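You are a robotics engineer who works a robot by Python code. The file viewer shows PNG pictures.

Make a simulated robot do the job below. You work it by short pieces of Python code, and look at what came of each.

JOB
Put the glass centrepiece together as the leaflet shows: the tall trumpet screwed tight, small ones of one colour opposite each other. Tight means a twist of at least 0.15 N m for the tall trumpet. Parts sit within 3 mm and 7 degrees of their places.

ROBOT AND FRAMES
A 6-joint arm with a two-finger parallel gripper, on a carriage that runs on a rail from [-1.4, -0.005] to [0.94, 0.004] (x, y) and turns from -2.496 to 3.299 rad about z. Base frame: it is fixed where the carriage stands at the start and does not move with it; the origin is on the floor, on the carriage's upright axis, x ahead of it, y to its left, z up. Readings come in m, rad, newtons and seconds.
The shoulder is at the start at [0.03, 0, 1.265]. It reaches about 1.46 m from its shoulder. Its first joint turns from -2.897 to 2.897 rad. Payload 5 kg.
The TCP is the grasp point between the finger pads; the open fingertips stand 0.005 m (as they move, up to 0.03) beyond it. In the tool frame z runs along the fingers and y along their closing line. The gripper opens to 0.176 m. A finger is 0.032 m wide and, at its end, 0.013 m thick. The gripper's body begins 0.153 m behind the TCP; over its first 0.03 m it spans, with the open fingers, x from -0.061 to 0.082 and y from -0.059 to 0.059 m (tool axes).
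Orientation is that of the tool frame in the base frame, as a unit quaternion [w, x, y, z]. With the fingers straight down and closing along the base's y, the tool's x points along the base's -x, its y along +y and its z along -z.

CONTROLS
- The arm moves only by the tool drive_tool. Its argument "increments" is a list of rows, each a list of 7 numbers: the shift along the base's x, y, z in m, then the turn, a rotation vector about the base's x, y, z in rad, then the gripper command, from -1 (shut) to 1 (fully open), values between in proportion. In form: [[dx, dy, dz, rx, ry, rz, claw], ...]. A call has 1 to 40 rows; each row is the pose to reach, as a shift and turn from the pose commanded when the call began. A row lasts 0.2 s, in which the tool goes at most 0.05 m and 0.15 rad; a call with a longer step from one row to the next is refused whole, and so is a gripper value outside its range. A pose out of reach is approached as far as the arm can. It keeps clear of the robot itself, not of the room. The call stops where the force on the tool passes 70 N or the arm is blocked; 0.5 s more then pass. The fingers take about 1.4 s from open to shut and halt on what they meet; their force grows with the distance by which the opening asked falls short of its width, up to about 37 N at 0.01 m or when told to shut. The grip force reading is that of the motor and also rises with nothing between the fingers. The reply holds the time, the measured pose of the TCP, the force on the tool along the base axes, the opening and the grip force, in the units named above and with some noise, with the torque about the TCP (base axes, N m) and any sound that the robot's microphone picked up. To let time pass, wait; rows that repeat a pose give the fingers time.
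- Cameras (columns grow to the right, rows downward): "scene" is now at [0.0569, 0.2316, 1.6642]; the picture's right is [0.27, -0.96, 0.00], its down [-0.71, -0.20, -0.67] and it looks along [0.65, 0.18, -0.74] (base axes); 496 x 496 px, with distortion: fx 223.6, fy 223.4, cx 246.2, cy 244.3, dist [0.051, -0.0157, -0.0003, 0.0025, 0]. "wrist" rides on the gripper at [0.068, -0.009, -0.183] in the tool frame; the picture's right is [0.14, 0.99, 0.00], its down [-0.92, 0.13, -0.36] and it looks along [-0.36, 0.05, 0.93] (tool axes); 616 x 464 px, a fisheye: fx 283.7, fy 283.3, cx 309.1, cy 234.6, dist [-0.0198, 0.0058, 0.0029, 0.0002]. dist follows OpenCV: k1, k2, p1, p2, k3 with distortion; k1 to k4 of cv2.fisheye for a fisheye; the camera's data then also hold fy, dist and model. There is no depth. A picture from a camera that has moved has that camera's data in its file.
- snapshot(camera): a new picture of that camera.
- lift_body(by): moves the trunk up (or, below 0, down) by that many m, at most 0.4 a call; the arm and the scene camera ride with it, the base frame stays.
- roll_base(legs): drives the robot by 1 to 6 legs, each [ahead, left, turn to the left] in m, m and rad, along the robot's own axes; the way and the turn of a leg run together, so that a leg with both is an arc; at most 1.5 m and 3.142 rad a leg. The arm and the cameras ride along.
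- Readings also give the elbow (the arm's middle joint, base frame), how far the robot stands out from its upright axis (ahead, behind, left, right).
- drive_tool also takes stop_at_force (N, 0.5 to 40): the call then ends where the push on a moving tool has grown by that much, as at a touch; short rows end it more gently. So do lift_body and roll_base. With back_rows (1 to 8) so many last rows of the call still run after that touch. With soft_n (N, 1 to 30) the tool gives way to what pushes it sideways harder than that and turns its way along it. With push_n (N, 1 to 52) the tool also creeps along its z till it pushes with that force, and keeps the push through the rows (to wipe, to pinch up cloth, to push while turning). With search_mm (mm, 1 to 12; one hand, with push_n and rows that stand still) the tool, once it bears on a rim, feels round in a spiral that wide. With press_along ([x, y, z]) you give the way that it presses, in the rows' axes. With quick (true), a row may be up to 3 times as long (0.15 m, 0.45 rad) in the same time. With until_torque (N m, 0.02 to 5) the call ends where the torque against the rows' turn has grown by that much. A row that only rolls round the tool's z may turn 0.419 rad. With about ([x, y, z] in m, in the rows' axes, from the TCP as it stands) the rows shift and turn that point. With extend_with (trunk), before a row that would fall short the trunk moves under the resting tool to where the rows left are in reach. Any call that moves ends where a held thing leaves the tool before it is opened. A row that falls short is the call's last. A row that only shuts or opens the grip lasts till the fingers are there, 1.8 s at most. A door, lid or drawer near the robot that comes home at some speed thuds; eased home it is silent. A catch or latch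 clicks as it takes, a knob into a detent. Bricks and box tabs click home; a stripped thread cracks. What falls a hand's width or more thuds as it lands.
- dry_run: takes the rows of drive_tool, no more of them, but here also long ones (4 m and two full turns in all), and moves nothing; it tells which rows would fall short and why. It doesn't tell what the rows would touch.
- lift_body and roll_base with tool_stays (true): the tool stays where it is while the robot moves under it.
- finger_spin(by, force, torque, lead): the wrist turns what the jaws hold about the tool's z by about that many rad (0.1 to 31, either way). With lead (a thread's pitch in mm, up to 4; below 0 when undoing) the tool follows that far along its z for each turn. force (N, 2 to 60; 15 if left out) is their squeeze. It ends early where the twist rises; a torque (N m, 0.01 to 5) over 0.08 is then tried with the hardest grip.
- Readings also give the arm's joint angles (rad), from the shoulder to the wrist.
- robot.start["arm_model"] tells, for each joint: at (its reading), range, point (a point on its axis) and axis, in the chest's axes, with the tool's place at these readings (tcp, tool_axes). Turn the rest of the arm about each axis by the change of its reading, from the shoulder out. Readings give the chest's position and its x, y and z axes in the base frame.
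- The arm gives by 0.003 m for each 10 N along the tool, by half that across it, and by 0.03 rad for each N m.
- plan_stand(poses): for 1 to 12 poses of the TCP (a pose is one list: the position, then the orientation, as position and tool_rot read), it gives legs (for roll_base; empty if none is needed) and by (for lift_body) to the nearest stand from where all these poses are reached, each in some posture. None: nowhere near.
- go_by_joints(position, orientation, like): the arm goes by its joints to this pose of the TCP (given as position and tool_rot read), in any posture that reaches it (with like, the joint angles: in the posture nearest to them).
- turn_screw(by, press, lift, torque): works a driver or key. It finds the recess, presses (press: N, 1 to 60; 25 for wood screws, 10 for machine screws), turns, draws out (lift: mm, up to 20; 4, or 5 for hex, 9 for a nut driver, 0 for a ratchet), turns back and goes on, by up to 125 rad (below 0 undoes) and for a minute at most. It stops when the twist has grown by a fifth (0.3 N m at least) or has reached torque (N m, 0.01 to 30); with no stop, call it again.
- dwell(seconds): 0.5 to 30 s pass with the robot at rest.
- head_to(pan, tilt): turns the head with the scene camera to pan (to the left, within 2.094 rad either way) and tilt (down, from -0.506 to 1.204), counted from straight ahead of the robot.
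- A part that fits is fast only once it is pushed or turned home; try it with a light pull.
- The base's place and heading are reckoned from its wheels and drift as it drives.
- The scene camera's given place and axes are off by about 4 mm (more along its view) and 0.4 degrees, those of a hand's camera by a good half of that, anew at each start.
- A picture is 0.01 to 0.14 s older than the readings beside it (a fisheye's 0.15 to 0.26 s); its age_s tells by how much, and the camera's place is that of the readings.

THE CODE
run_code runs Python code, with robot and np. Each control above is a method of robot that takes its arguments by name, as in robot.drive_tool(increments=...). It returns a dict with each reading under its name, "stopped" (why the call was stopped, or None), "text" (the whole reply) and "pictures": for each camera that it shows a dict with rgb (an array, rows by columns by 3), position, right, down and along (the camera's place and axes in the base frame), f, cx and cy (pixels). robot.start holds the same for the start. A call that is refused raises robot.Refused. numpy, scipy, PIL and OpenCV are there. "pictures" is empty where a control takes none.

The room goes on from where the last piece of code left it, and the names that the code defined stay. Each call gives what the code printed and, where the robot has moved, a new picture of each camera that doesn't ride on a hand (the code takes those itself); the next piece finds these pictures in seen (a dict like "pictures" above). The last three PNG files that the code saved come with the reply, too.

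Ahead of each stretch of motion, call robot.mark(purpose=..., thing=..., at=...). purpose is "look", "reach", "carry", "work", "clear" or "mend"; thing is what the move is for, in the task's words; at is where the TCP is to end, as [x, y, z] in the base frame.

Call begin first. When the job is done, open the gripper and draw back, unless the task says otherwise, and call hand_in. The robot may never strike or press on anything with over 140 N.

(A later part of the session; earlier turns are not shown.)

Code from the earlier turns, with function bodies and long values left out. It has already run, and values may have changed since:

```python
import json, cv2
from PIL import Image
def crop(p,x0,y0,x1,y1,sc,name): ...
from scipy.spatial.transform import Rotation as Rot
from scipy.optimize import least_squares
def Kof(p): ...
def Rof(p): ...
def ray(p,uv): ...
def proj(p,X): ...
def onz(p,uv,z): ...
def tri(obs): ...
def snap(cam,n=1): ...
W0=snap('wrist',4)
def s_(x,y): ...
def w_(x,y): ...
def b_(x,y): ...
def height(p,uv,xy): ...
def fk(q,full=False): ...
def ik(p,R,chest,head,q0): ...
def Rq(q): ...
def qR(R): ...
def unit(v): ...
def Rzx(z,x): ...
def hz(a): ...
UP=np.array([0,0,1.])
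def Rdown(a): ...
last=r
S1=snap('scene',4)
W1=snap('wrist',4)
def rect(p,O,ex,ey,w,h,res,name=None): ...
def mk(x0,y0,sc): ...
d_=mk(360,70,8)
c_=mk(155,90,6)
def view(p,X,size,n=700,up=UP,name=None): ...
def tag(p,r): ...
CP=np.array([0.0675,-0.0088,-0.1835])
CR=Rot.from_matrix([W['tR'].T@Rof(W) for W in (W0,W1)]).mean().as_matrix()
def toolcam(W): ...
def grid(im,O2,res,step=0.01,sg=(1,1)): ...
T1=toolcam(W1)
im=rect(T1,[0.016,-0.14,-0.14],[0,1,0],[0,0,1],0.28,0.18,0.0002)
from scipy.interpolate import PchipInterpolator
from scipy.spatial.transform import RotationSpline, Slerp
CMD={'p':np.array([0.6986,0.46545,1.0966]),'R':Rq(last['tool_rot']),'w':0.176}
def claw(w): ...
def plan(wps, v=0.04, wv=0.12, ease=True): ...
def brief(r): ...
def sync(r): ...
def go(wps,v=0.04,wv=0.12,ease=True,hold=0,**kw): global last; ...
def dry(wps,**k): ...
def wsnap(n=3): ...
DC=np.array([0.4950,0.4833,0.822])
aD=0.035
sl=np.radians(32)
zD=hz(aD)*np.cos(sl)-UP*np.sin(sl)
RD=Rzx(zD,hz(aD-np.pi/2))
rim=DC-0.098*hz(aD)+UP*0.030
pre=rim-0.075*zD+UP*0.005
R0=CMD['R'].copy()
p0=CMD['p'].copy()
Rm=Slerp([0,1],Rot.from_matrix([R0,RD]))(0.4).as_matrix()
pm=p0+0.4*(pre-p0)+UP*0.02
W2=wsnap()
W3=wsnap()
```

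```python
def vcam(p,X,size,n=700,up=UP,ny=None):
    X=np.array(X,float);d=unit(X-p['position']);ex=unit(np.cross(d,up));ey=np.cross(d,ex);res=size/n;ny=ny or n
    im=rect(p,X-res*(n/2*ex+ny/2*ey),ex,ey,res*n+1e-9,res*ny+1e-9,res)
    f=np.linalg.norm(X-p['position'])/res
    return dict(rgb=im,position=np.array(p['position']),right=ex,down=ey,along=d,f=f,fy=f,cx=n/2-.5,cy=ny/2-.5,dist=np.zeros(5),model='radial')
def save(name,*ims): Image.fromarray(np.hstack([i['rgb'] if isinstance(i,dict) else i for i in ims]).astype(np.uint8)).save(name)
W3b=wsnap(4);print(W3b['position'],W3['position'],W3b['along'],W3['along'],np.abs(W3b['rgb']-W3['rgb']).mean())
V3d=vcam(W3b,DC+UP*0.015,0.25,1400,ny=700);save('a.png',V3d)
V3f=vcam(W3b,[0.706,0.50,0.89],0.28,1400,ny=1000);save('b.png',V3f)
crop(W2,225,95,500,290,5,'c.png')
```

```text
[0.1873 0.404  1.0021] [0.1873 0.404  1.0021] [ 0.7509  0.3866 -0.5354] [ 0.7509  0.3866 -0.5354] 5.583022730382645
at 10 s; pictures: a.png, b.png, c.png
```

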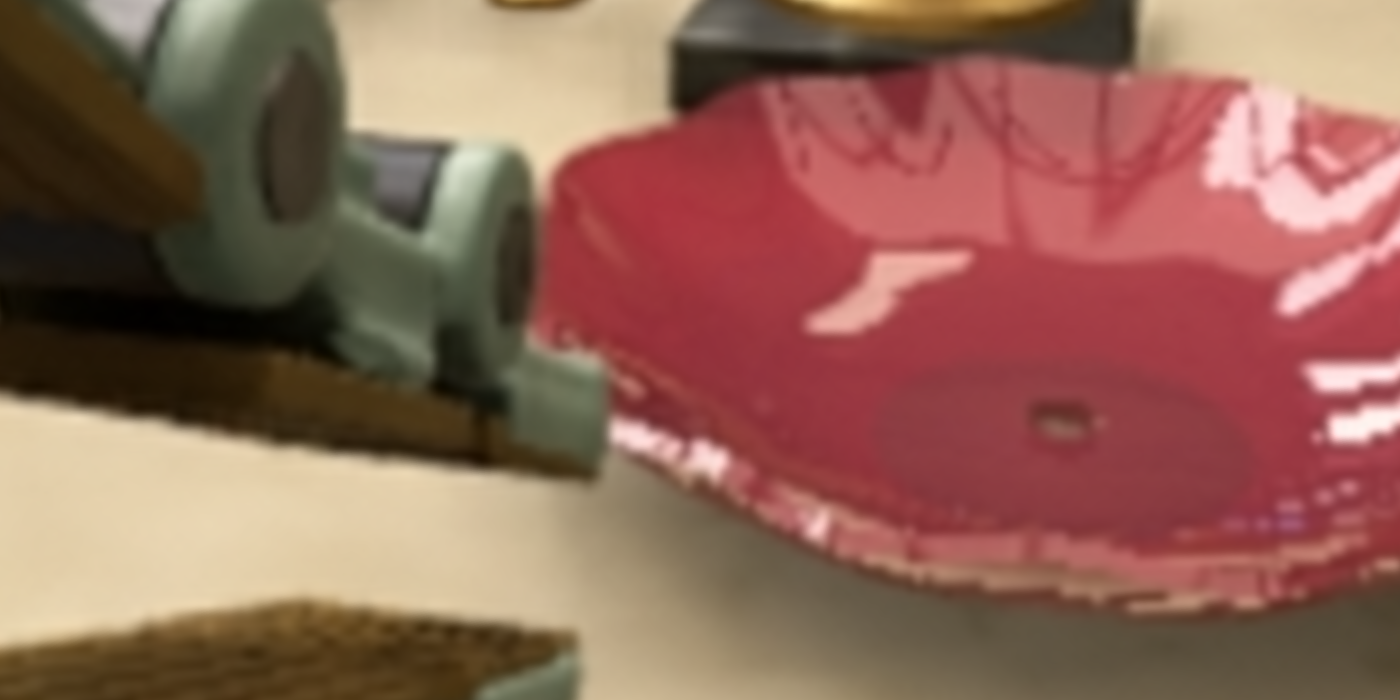

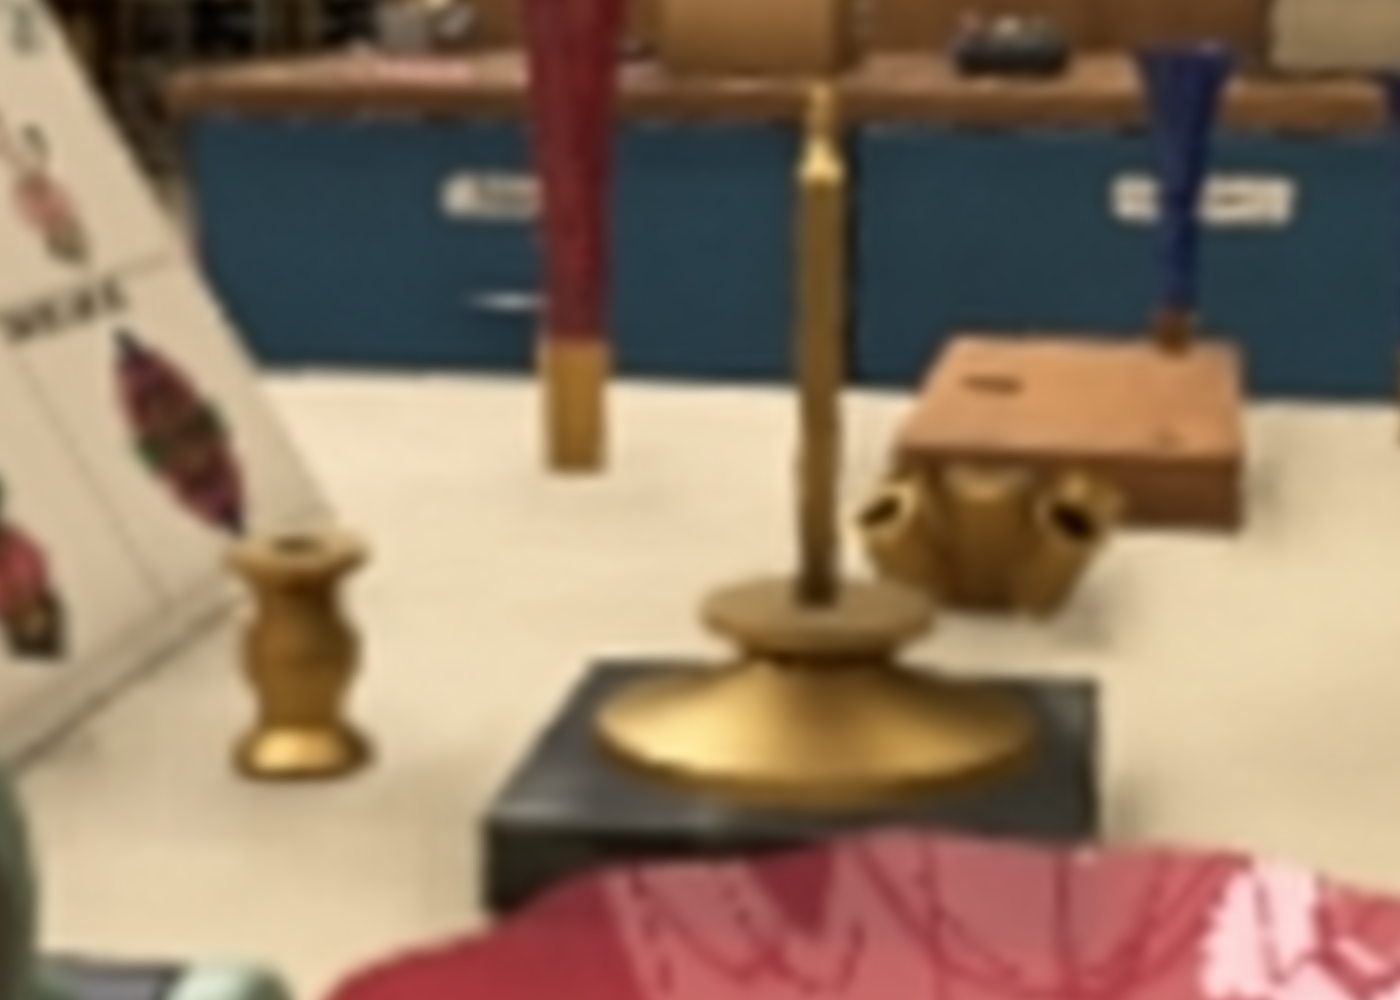

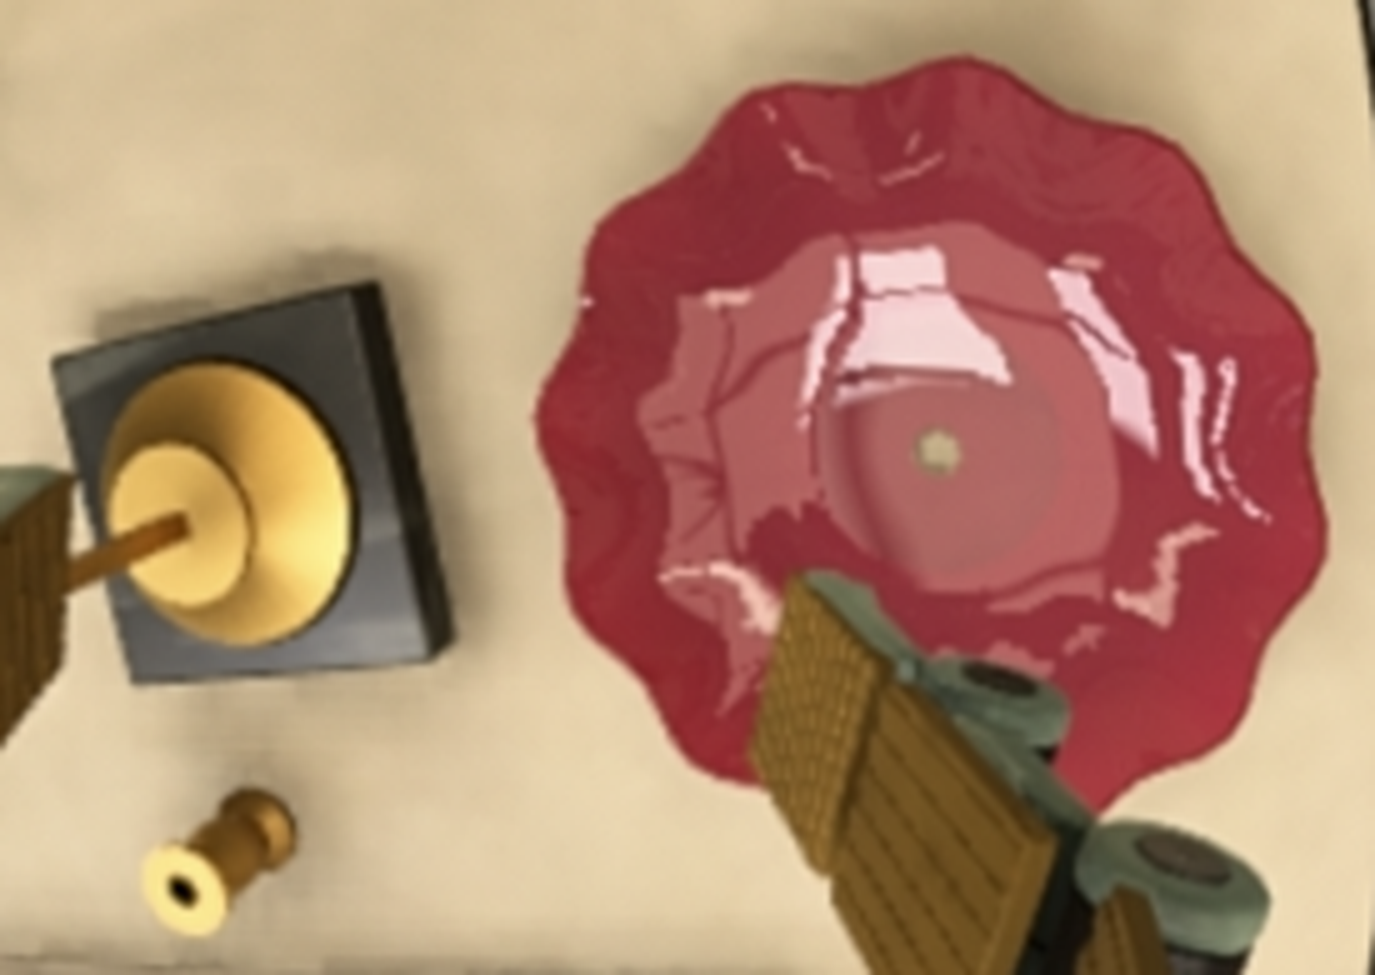

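```python
e_=mk(225,95,5)
print('W1 hole',onz(W1,d_(525,567),0.823))
print('W2 hole',onz(W2,e_(937,451),0.823))
print('W3 hole',onz(V3d,(1065,420),0.823), onz(W3,w_(590,262),0.823))
print('spacer',tri([(W1,c_(982,1027)),(W2,e_(182,889)),(V3f,(296,545))]))
print('plinth',tri([(W1,c_(1028,265)),(W2,e_(352,287)),(V3f,(1098,838))]))
print('plinth',tri([(W1,c_(1199,658)),(W2,e_(432,659)),(V3f,(481,820))]))
print('plinth',tri([(W1,c_(630,455)),(W2,e_(50,360)),(V3f,(1099,680))]))
print('plinth',tri([(W1,c_(820,827)),(W2,e_(132,685)),(V3f,(592,661))]))
print('rodtop',tri([(W1,c_(912,685)),(V3f,(822,86))]))
S2=snap('scene',4)
def cr(p,x0,y0,x1,y1,sc):
    return np.array(Image.fromarray(np.asarray(p['rgb']).astype(np.uint8)).crop((x0,y0,x1,y1)).resize((int((x1-x0)*sc),int((y1-y0)*sc)),Image.LANCZOS))
save('a.png',cr(S1,160,160,320,340,4),cr(S2,160,160,320,340,4))
crop(W3b,0,0,616,464,2,'b.png')
print(last['text'])
```

```text
W1 hole [0.4946 0.4835 0.823 ]
W2 hole [0.4984 0.4844 0.823 ]
W3 hole [0.5108 0.4189 0.823 ] [0.5088 0.4191 0.823 ]
spacer (array([0.7372, 0.5963, 0.8701]), [array([-0.3, -0. ]), array([ 0.2, -0.4]), array([-3.1, -2.2])])
plinth (array([0.6509, 0.4181, 0.843 ]), [array([0.2, 0.8]), array([-0.1, -1.4]), array([-3.4, -0.8])])
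plinth (array([0.6474, 0.5308, 0.8411]), [array([-0.4,  0.1]), array([ 0.5, -0.5]), array([-3.1, -3.1])])
plinth (array([0.7648, 0.4227, 0.8403]), [array([-0. ,  0.2]), array([-0. , -0.9]), array([-4.9, -0.7])])
plinth (array([0.7603, 0.5358, 0.8406]), [array([-0.4, -0.3]), array([ 0.3, -0.3]), array([-4.6, -2.5])])
rodtop (array([0.7063, 0.4765, 0.9722]), [array([-0.2, -0.3]), array([-1.8, -0.4])])
time: 10.4
position: [0.3349, 0.4773, 0.8969]
tool_rot: [-0.35, 0.629, -0.607, 0.337]
force: [0.7, 0.0, -0.1]
wrist_torque: [-0.03, 0.03, -0.01]
width: 0.0154
finger_force: 0.0
joint angles: [-0.883, 1.087, 0.0, 2.423, -1.503, 0.942, 2.007]
elbow: [0.0068, 0.5851, 1.5278]
joints allow a turn about the tool's z of: [0.873, -4.887]
trunk travel left (down, up): [-0.232, 0.118]
robot x, y, heading: [0.1968, 0.0003, 1.044]
stands out: [0.612, 1.047, 1.641, 0.905]
chest position: [0.198, 0.0, 1.2654]
chest axes: [[0.5064, 0.8623, 0.0], [-0.8623, 0.5064, 0.0001], [0.0001, 0.0, 1.0]]
head pan, tilt: [-0.602, 0.801]
at 10 s; pictures: a.png, b.png
```

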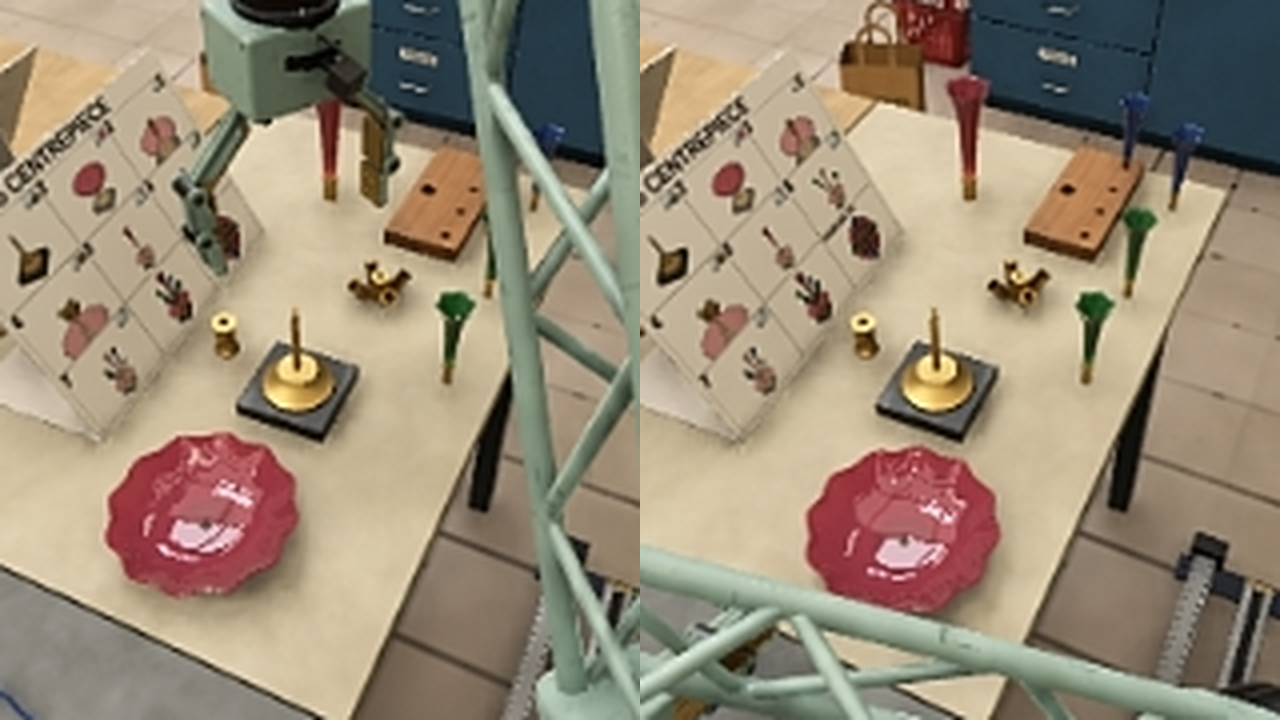

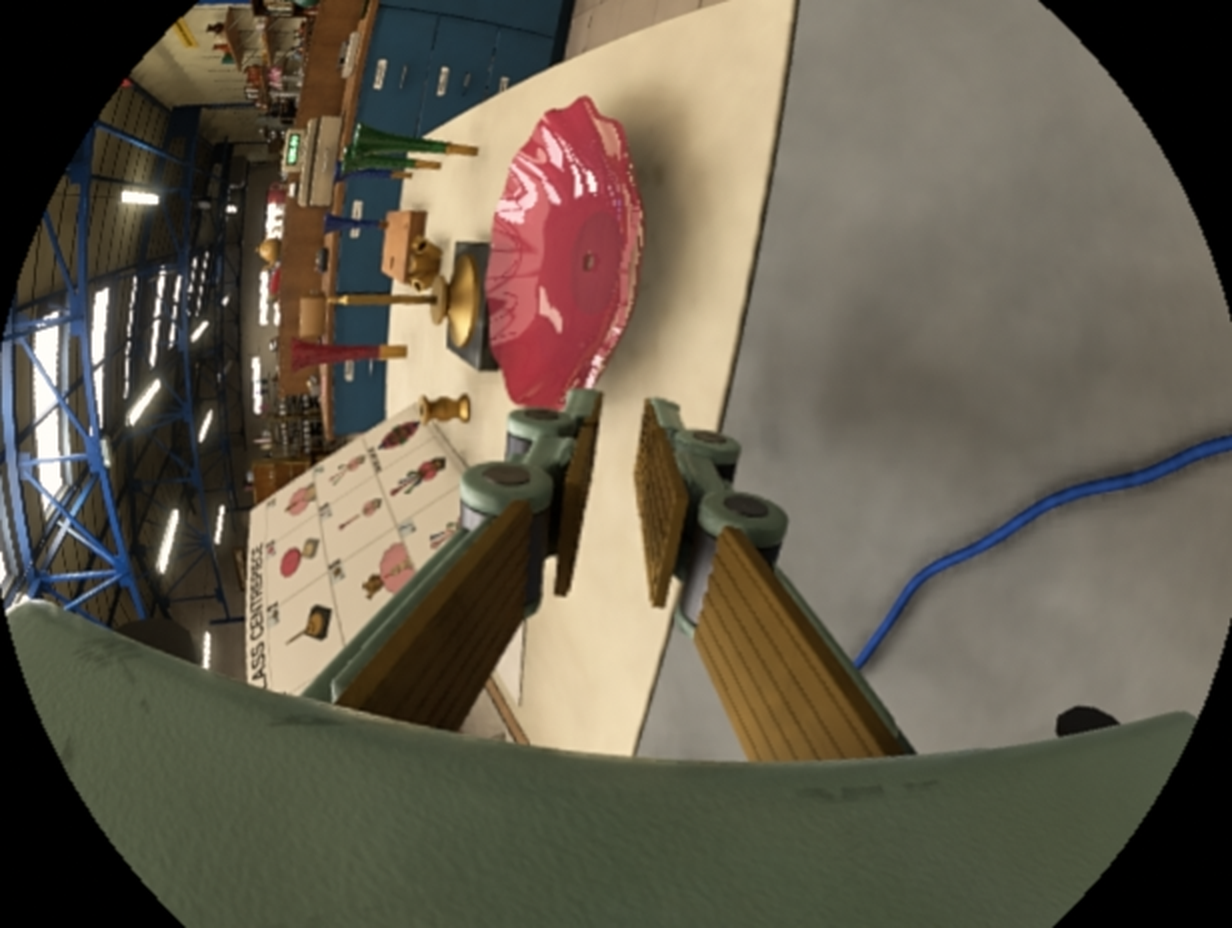

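```python
from scipy.spatial import cKDTree
def redcontour(p,seed,sc=4):
    im=cv2.resize(np.asarray(p['rgb'],np.float32),None,fx=sc,fy=sc,interpolation=cv2.INTER_CUBIC)
    R,G,B=im[...,0],im[...,1],im[...,2]
    m=(((R+B)/2-G)/(R+20)>0.075).astype(np.uint8)
    m=cv2.morphologyEx(m,cv2.MORPH_CLOSE,np.ones((9,9),np.uint8))
    cs,_=cv2.findContours(m,cv2.RETR_EXTERNAL,cv2.CHAIN_APPROX_NONE)
    c=[c for c in cs if cv2.pointPolygonTest(c,(float(seed[0]*sc),float(seed[1]*sc)),False)>0][0][:,0]
    return (c[::6]+.5)/sc-.5
th=np.linspace(0,2*np.pi,1500)
def rimpts(c,R,a,H,b,t0):
    k=np.cos(12*(th-t0));r=R+a*k
    return np.c_[c[0]+r*np.cos(th),c[1]+r*np.sin(th),H+b*k]
Vs=[(W1,d_(525,567)),(W2,e_(937,451)),(W3b,proj(W3b,onz(V3d,(1065,420),0.823)))]
Cs=[redcontour(p,h) for p,h in Vs]
def res(x):
    o=[]
    for i,((p,h),C) in enumerate(zip(Vs,Cs)):
        c=x[4+3*i:6+3*i];uv=proj(p,rimpts(c,*x[:4],x[6+3*i]))
        o.append(cKDTree(uv).query(C)[0]);o.append(5*(proj(p,[c[0],c[1],0.8235])-h))
    return np.concatenate(o)
best=None
for t0 in (0.0,0.15,0.3,0.45):
    x0=[0.1,0.003,0.853,0,0.4946,0.4835,0.29,0.4984,0.4844,0.29,0.51,0.419,t0]
    s=least_squares(res,x0,loss='cauchy',f_scale=0.7,x_scale=[.001]*4+[.001,.001,.02]*3,diff_step=None)
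    print(s.cost,s.x)
    if best is None or s.cost<best.cost:best=s
x=best.x
def draw(V,X,col=(0,255,0),dots=False):
    im=np.ascontiguousarray(V['rgb']);uv=np.atleast_2d(proj(V,X))
    if dots:
        for u in uv: cv2.drawMarker(im,(int(round(u[0])),int(round(u[1]))),col,cv2.MARKER_CROSS,12,1)
    else: cv2.polylines(im,[np.round(uv*16).astype(np.int32)],False,col,1,cv2.LINE_AA,4)
    V['rgb']=im
V=vcam(W3b,[x[10],x[11],0.84],0.25,1400,ny=700);draw(V,rimpts(x[10:12],*x[:4],x[12]));draw(V,[x[10],x[11],0.8235],dots=True);save('a.png',V)
im=rect(toolcam(W3b),[0.016,-0.06,-0.08],[0,1,0],[0,0,1],0.12,0.13,0.00015)
save('b.png',grid(im,(-0.06,-0.08),0.00015))
```

```text
246.85065808381373 [ 0.1001  0.0032  0.8569 -0.0002  0.4964  0.4829  0.2952  0.4983  0.4844  0.297   0.506   0.4199 -0.2144]
246.84842453064138 [ 0.1001  0.0031  0.8569 -0.0001  0.4964  0.4829  0.2952  0.4983  0.4844  0.2971  0.506   0.4199  0.3091]
246.96514098456802 [ 0.1002  0.0032  0.8565 -0.0002  0.4963  0.4829  0.2951  0.4983  0.4844  0.297   0.5067  0.4197  0.3081]
246.85033332968288 [ 0.1001  0.0032  0.8569 -0.0002  0.4964  0.4829  0.2952  0.4983  0.4844  0.2971  0.506   0.4199  0.3093]
at 10 s; pictures: a.png, b.png
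```

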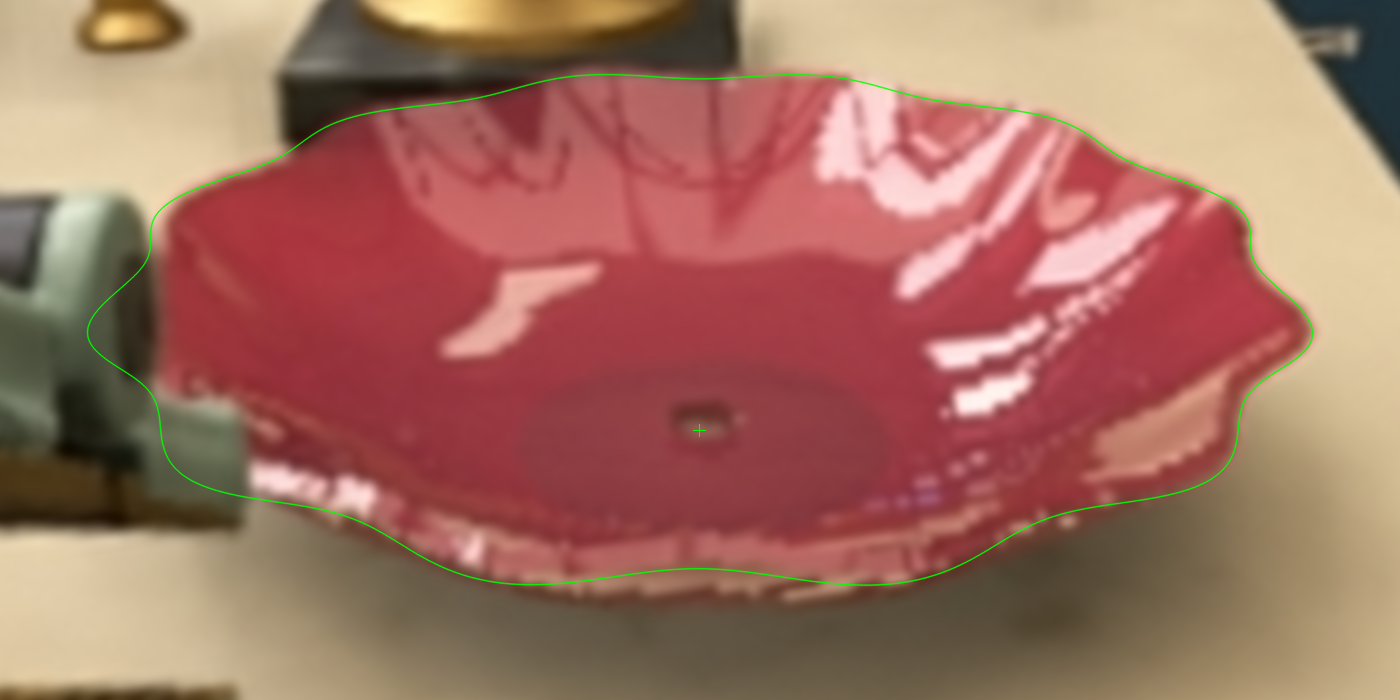

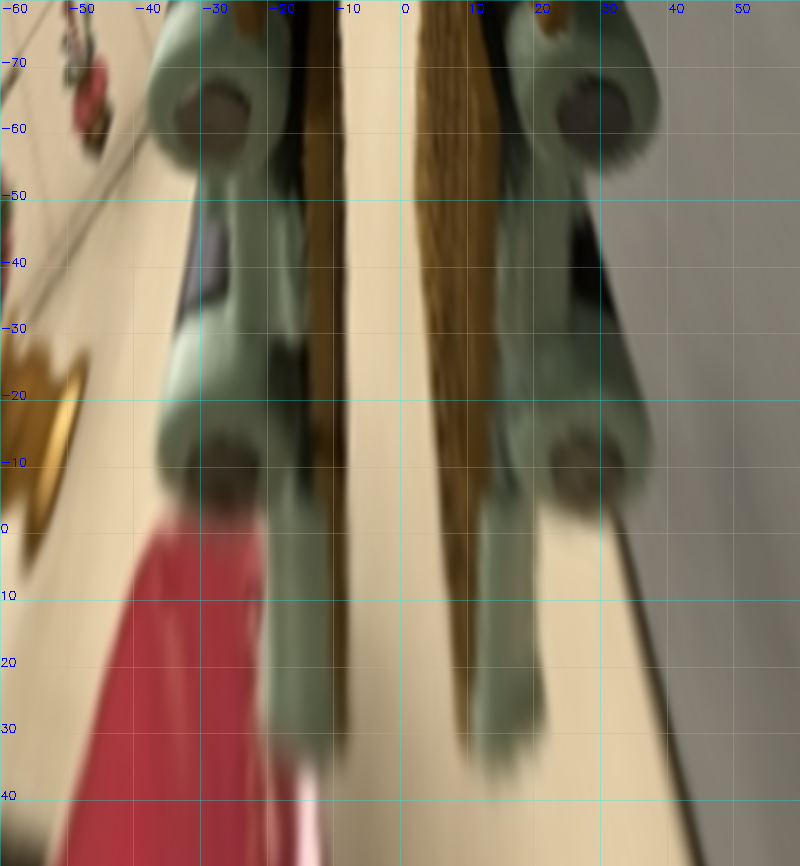

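```python
DC=np.array([0.506,0.420,0.822]);aD=-0.214;sl=np.radians(35)
zD=hz(aD)*np.cos(sl)-UP*np.sin(sl);RD=Rzx(zD,hz(aD-np.pi/2))
rim=DC-0.1*hz(aD);rim[2]=0.857
robot.mark(purpose='reach',thing='dish',at=list(map(float,rim-0.007*zD)))
r=go([(rim-0.046*zD,RD,None)],v=0.02,wv=0.1,hold=1);W4=wsnap()
def fitdish(p,c0,t0=0.309):
    C=redcontour(p,proj(p,[c0[0]+0.03,c0[1],c0[2]+0.02]))
    def res(x): return cKDTree(proj(p,rimpts(x[:2],0.1001,0.0032,x[2],0,x[3]))).query(C)[0]
    s=least_squares(res,[c0[0],c0[1],c0[2]+0.035,t0],loss='cauchy',f_scale=0.7,x_scale=[.001,.001,.001,.02]);return s.x
x=fitdish(W4,DC);print(x)
V4=vcam(W4,[x[0],x[1],0.84],0.27,1400,ny=800);draw(V4,rimpts(x[:2],0.1001,0.0032,x[2],0,x[3]));draw(V4,[x[0],x[1],0.8235],dots=True);save('a.png',V4)
crop(W4,0,0,616,464,2,'b.png')
```

```text
t 12.0 stop: None | position [0.3725, 0.45, 0.8837] | force [-0.2, 0.9, 0.6] | wrist_torque [0.01, 0.0, -0.05] | width 0.0154 | finger_force 0.1 | joint angles [-0.752, 1.073, 0.0, 2.375, -1.365, 0.864, 1.941]
   >> joints allow a turn about the tool's z of: [1.047, -4.887]
   rows 6 err mm [1.  0.8 0.3] rot [ 0.001 -0.002 -0.001]
[0.5064 0.3904 0.8596 0.307 ]
at 12 s; pictures: scene, a.png, b.png
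```

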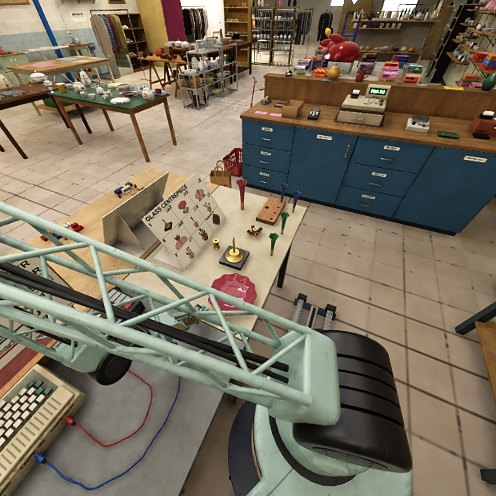

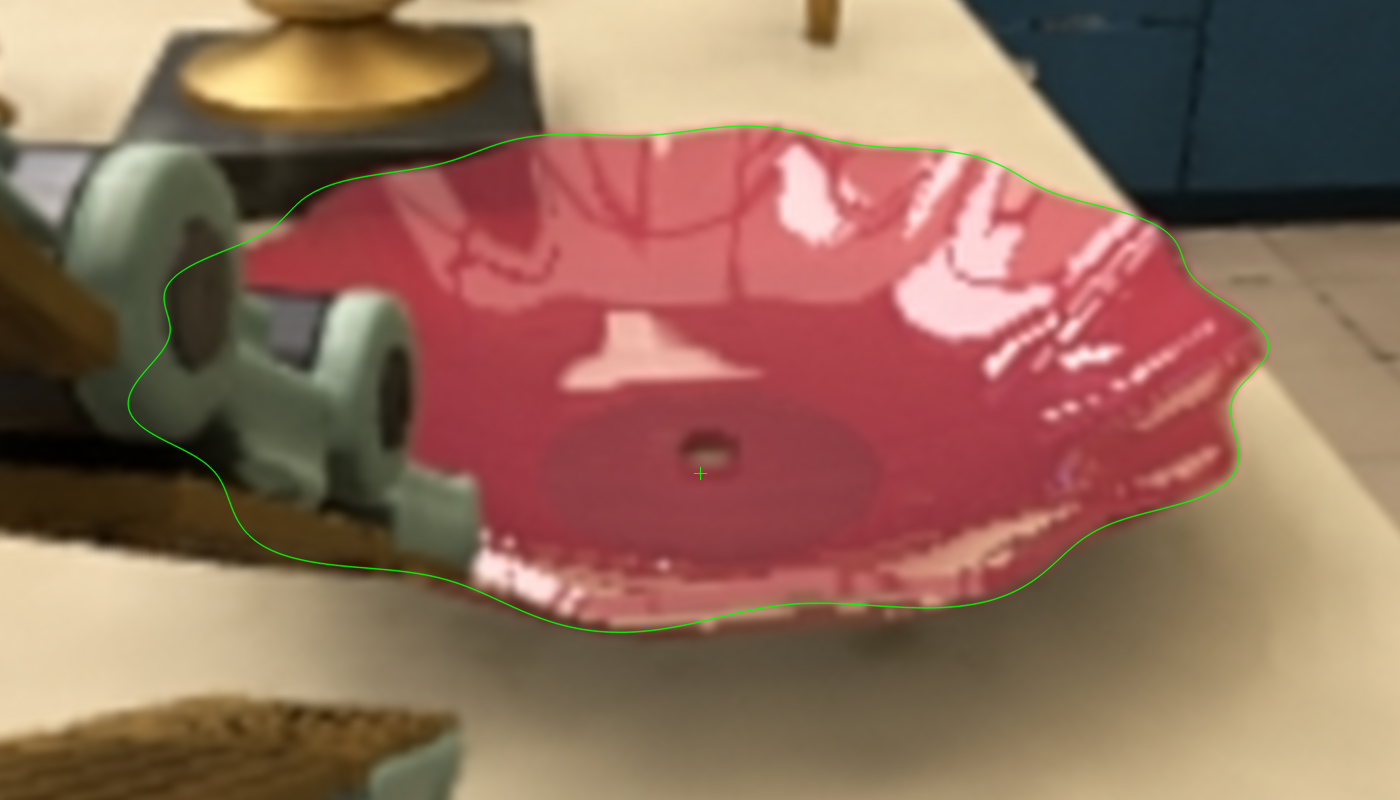

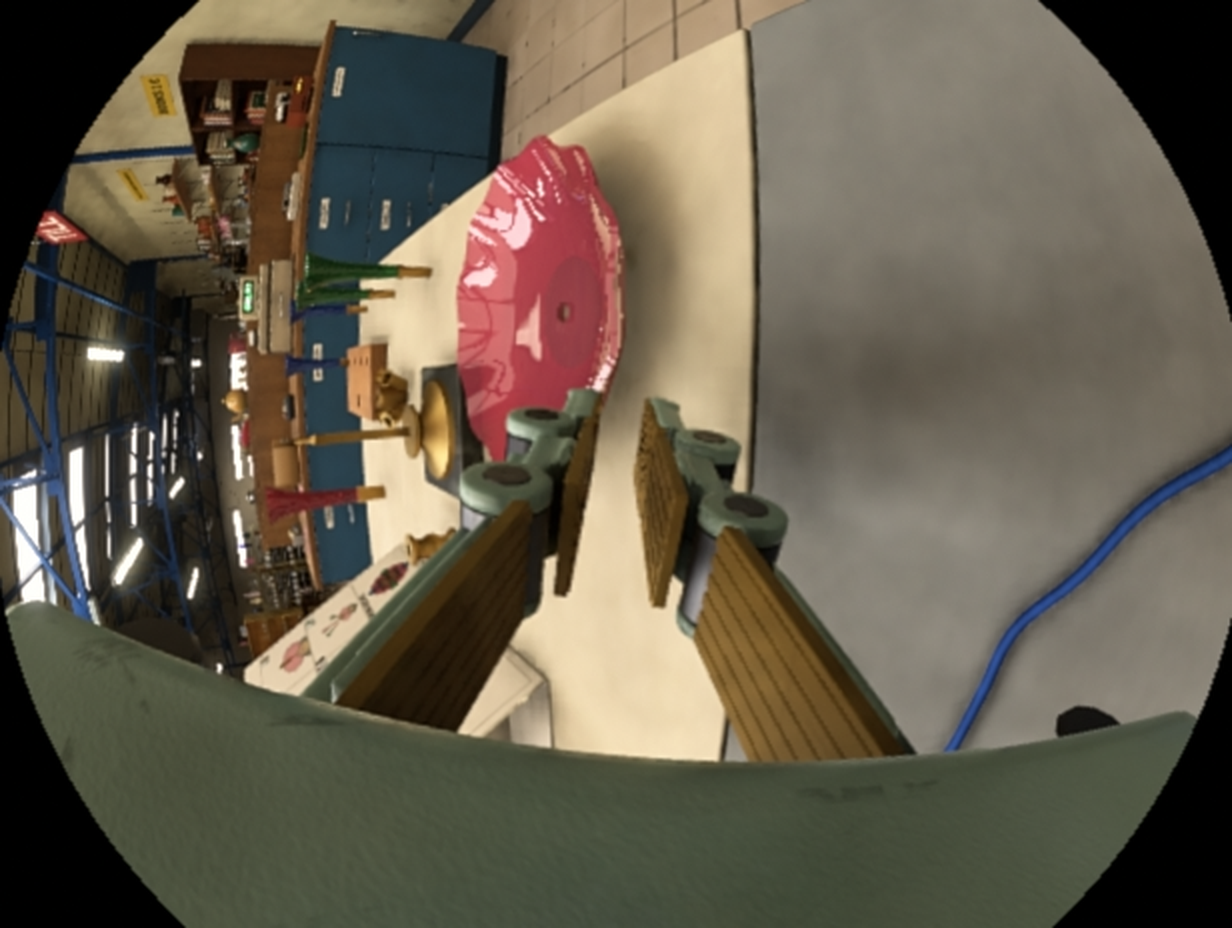

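```python
W5=wsnap(2);x5=fitdish(W5,[0.506,0.39,0.822]);print(x5)
r=robot.dwell(seconds=0.5);last=r;brief(r)
W6=wsnap(3);x6=fitdish(W6,[0.506,0.39,0.822]);print(x6)
for W in (W4,W5,W6): print(W['position'],W['along'],W['tR'].T@(W['position']-W['tp']))
V6=vcam(W6,[x6[0],x6[1],0.84],0.27,1400,ny=800);draw(V6,rimpts(x6[:2],0.1001,0.0032,x6[2],0,x6[3]));save('a.png',V6)
V6f=vcam(W6,[0.706,0.50,0.89],0.28,1400,ny=1000);save('b.png',V6f)
```

```text
[0.5064 0.3903 0.8596 0.3058]
t 12.5 stop: None | position [0.3726, 0.4498, 0.8837] | force [-0.1, 0.2, 0.6] | wrist_torque [0.03, -0.02, -0.04] | width 0.0154 | finger_force 0.0 | joint angles [-0.752, 1.073, 0.0, 2.375, -1.367, 0.864, 1.941]
   >> mean force: [0.28, -0.17, 0.15]
[0.5064 0.3901 0.8596 0.3047]
[0.2169 0.4159 0.996 ] [ 0.7956  0.1954 -0.5734] [ 0.0663 -0.0095 -0.183 ]
[0.2169 0.4159 0.996 ] [ 0.7956  0.1954 -0.5734] [ 0.0663 -0.0095 -0.183 ]
[0.217  0.4156 0.996 ] [ 0.7955  0.1958 -0.5733] [ 0.0664 -0.0095 -0.183 ]
at 13 s; pictures: scene, a.png, b.png
```

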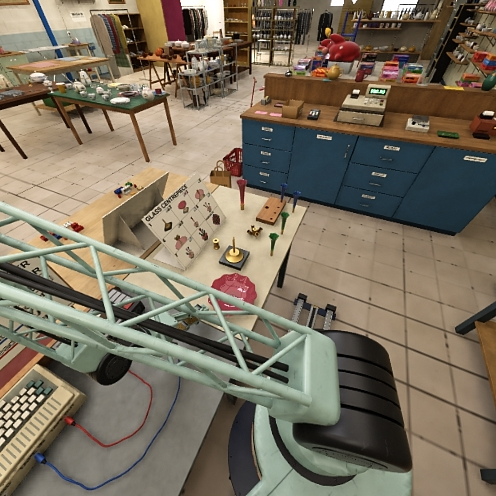

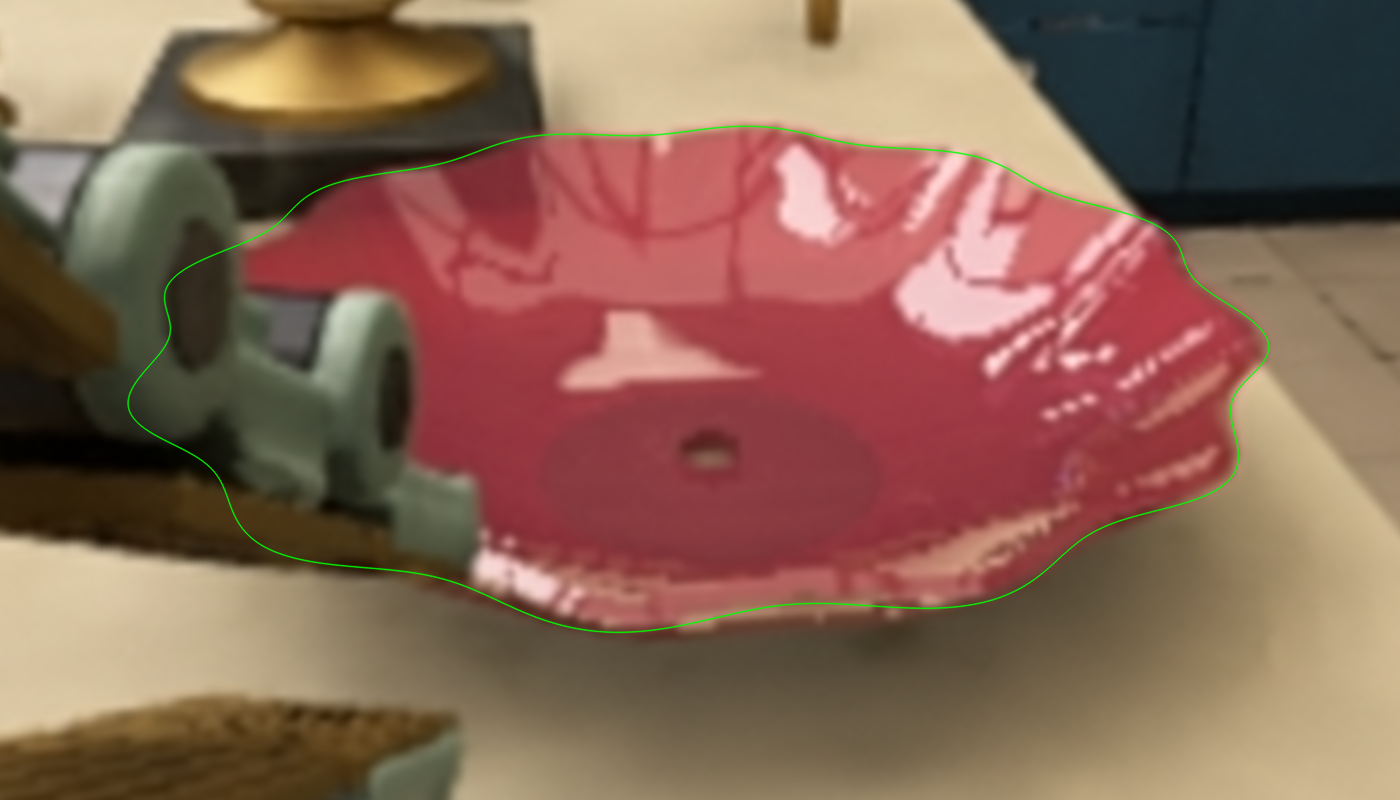

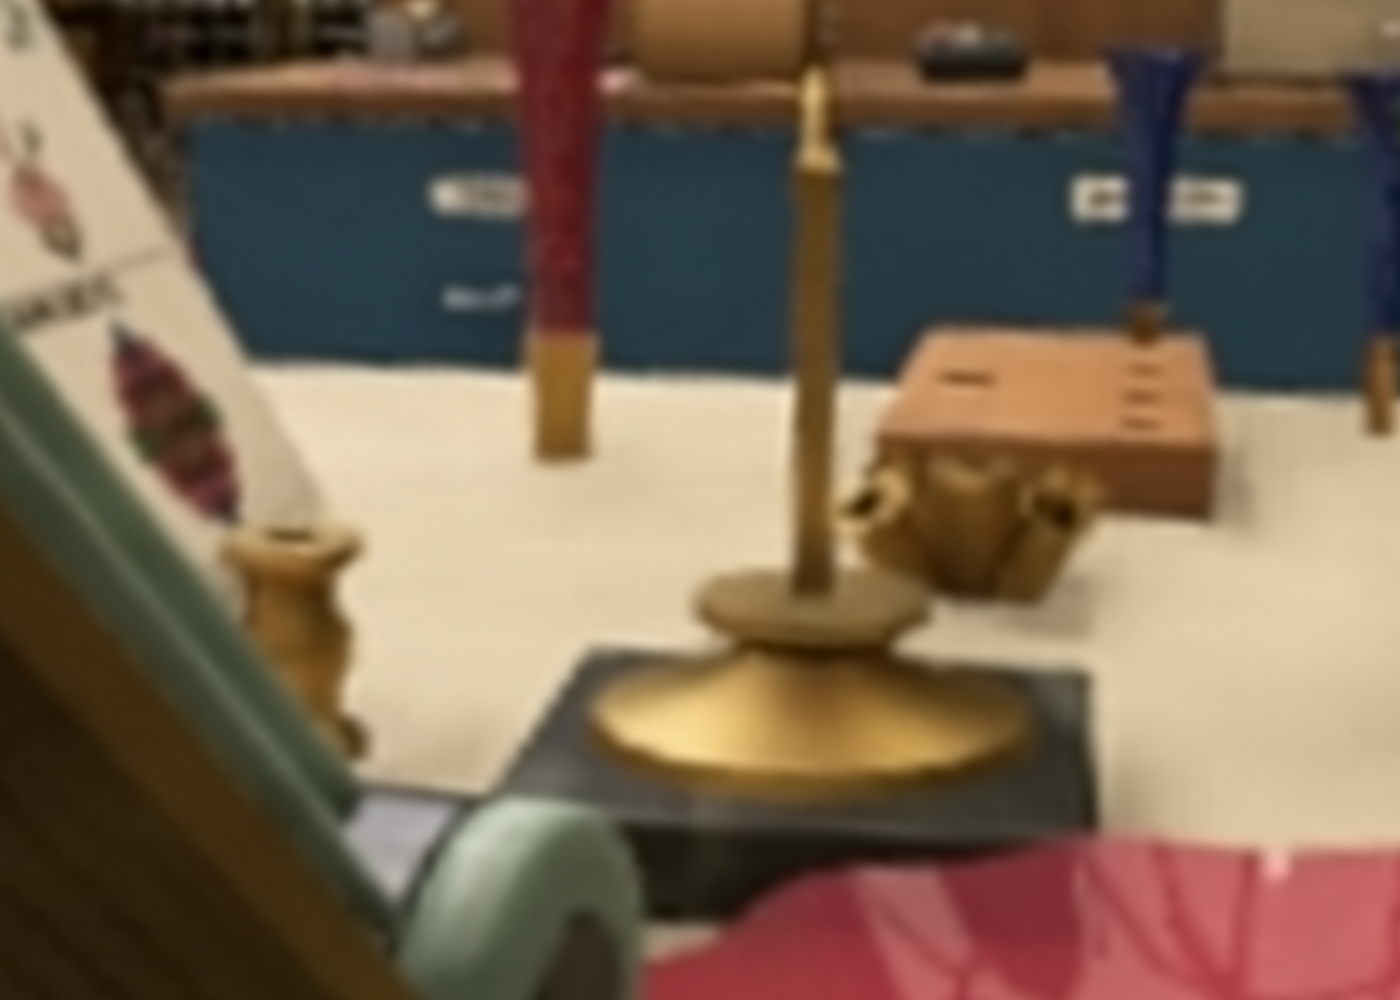

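```python
h6=proj(W6,onz(V6,(709,450),0.827))
C=redcontour(W6,h6+[-15,0])
def res(x): return np.r_[cKDTree(proj(W6,rimpts(x[:2],0.1001,0.0032,x[2],0,x[3]))).query(C)[0],np.tile(proj(W6,[x[0],x[1],x[4]])-h6,30)]
s=least_squares(res,[0.507,0.389,0.858,0.305,0.827],loss='cauchy',f_scale=0.7,x_scale=[.001,.001,.001,.02,.001]);print(s.x)
DC=np.array([s.x[0],s.x[1],0.822]);rim=DC-0.1*hz(aD);rim[2]=0.8578
robot.mark(purpose='reach',thing='dish',at=list(map(float,rim-0.007*zD)))
r=go([(rim-0.040*zD,None,None),(rim-0.007*zD,None,None)],v=0.006,ease=False,stop_at_force=4);W7=wsnap()
print(fitdish(W7,DC))
crop(W7,160,40,460,340,4,'a.png')
```

```text
[0.5075 0.3887 0.8589 0.2971 0.8281]
t 15.9 stop: None | position [0.4046, 0.4109, 0.8593] | force [-0.2, -0.4, -0.4] | wrist_torque [-0.01, -0.02, -0.04] | width 0.0154 | finger_force 0.1 | joint angles [-0.7, 1.14, 0.0, 2.443, -1.529, 0.866, 2.119]
   >> joints allow a turn about the tool's z of: [0.873, -5.061]
   rows 12 err mm [ 0.4 -0.3 -2.5] rot [-0.    -0.002 -0.   ]
[0.509  0.3885 0.8557 0.3153]
at 16 s; pictures: scene, a.png
```

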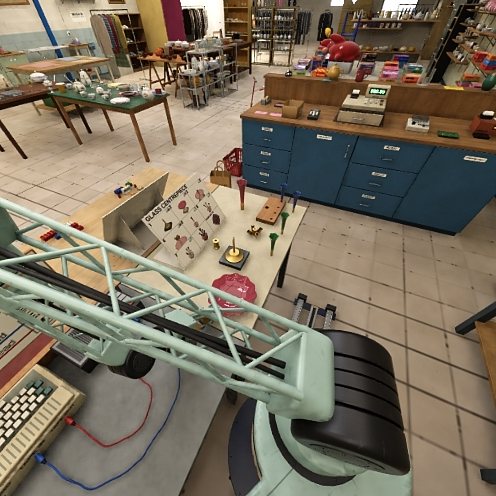

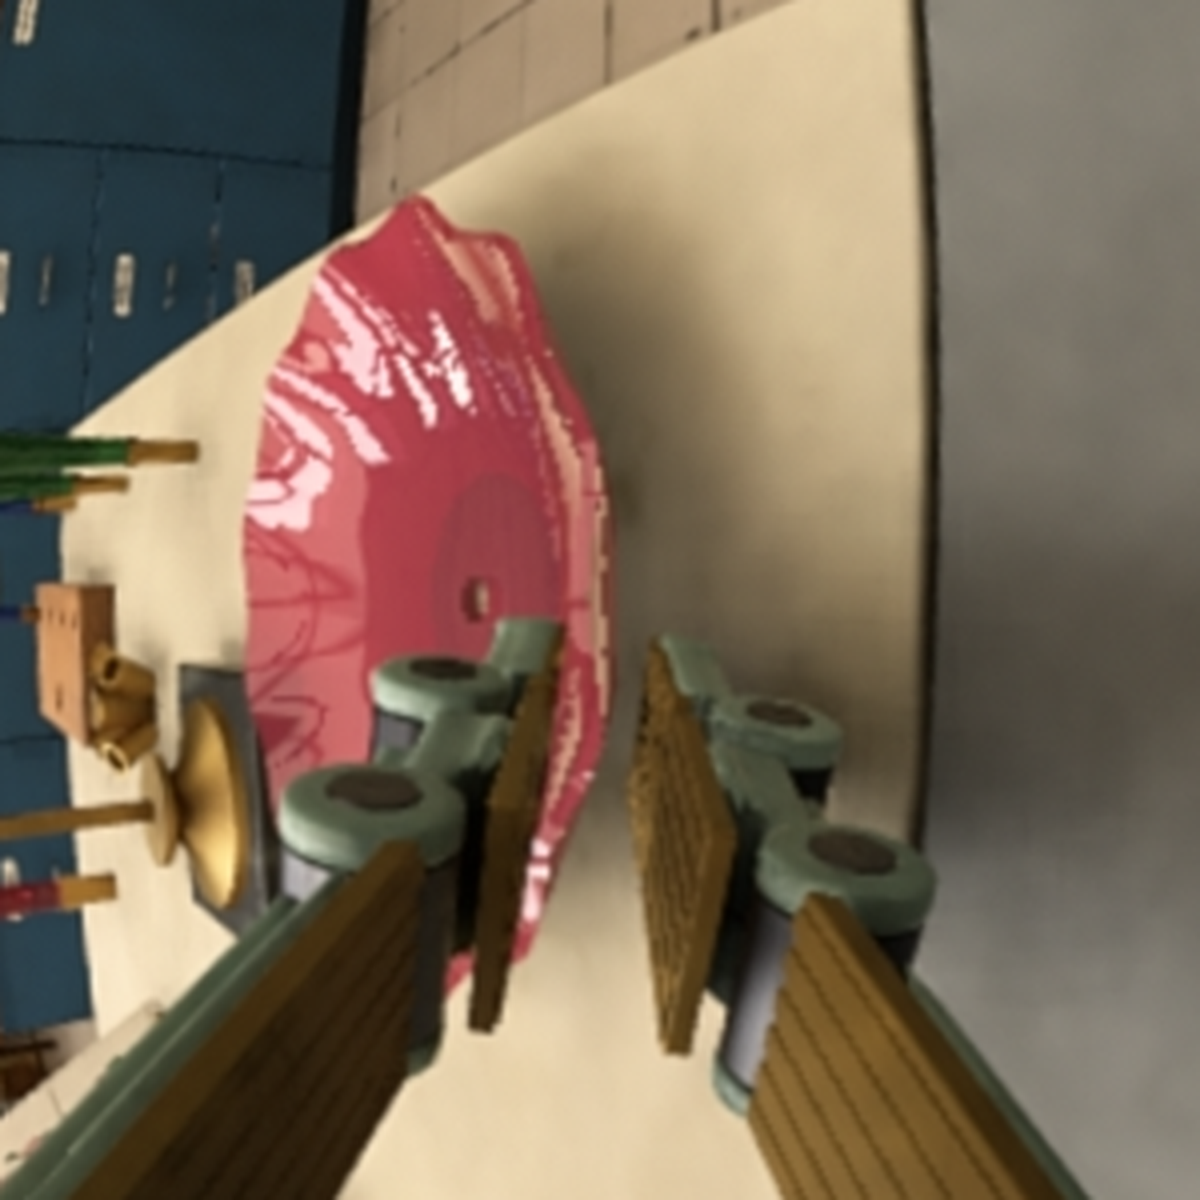

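```python
def grip(w,n=1):
    global last
    r=robot.drive_tool(increments=[[0,0,0,0,0,0,claw(w)]]*n);CMD['w']=w;last=r;brief(r);return r
r=go([(CMD['p']+UP*0.002+0.002*zD,None,0.0)],v=0.003,ease=False,hold=4);W8=wsnap()
def dishpose(p,h,x0):
    # x: rim centre (3), tilt rx, ry, lobe phase
    C=redcontour(p,np.array(h)+[-15,0])
    def model(x):
        Rr=Rot.from_rotvec([x[3],x[4],0]).as_matrix();return rimpts([0,0],0.1001,0.0032,0,0,x[5])@Rr.T+x[:3],x[:3]+Rr@[0,0,-0.0305]
    def res(x):
        P,H=model(x);return np.r_[cKDTree(proj(p,P)).query(C)[0],np.tile(proj(p,H)-h,30)]
    s=least_squares(res,x0,loss='cauchy',f_scale=0.7,x_scale=[.001]*3+[.01]*3);return s.x,model(s.x)
crop(W8,160,40,460,340,4,'a.png')
```

```text
t 16.9 stop: None | position [0.407, 0.4113, 0.8622] | force [0.9, -0.3, 1.4] | wrist_torque [-0.05, 0.03, 0.0] | width 0.0058 | finger_force 35.9 | joint angles [-0.696, 1.136, 0.0, 2.447, -1.532, 0.866, 2.117]
   >> mean force: [0.37, -0.36, 0.75]
   >> joints allow a turn about the tool's z of: [0.873, -5.061]
   rows 5 err mm [ 1.2  0.5 -0.5] rot [ 0.002  0.    -0.001]
at 17 s; pictures: scene, a.png
```

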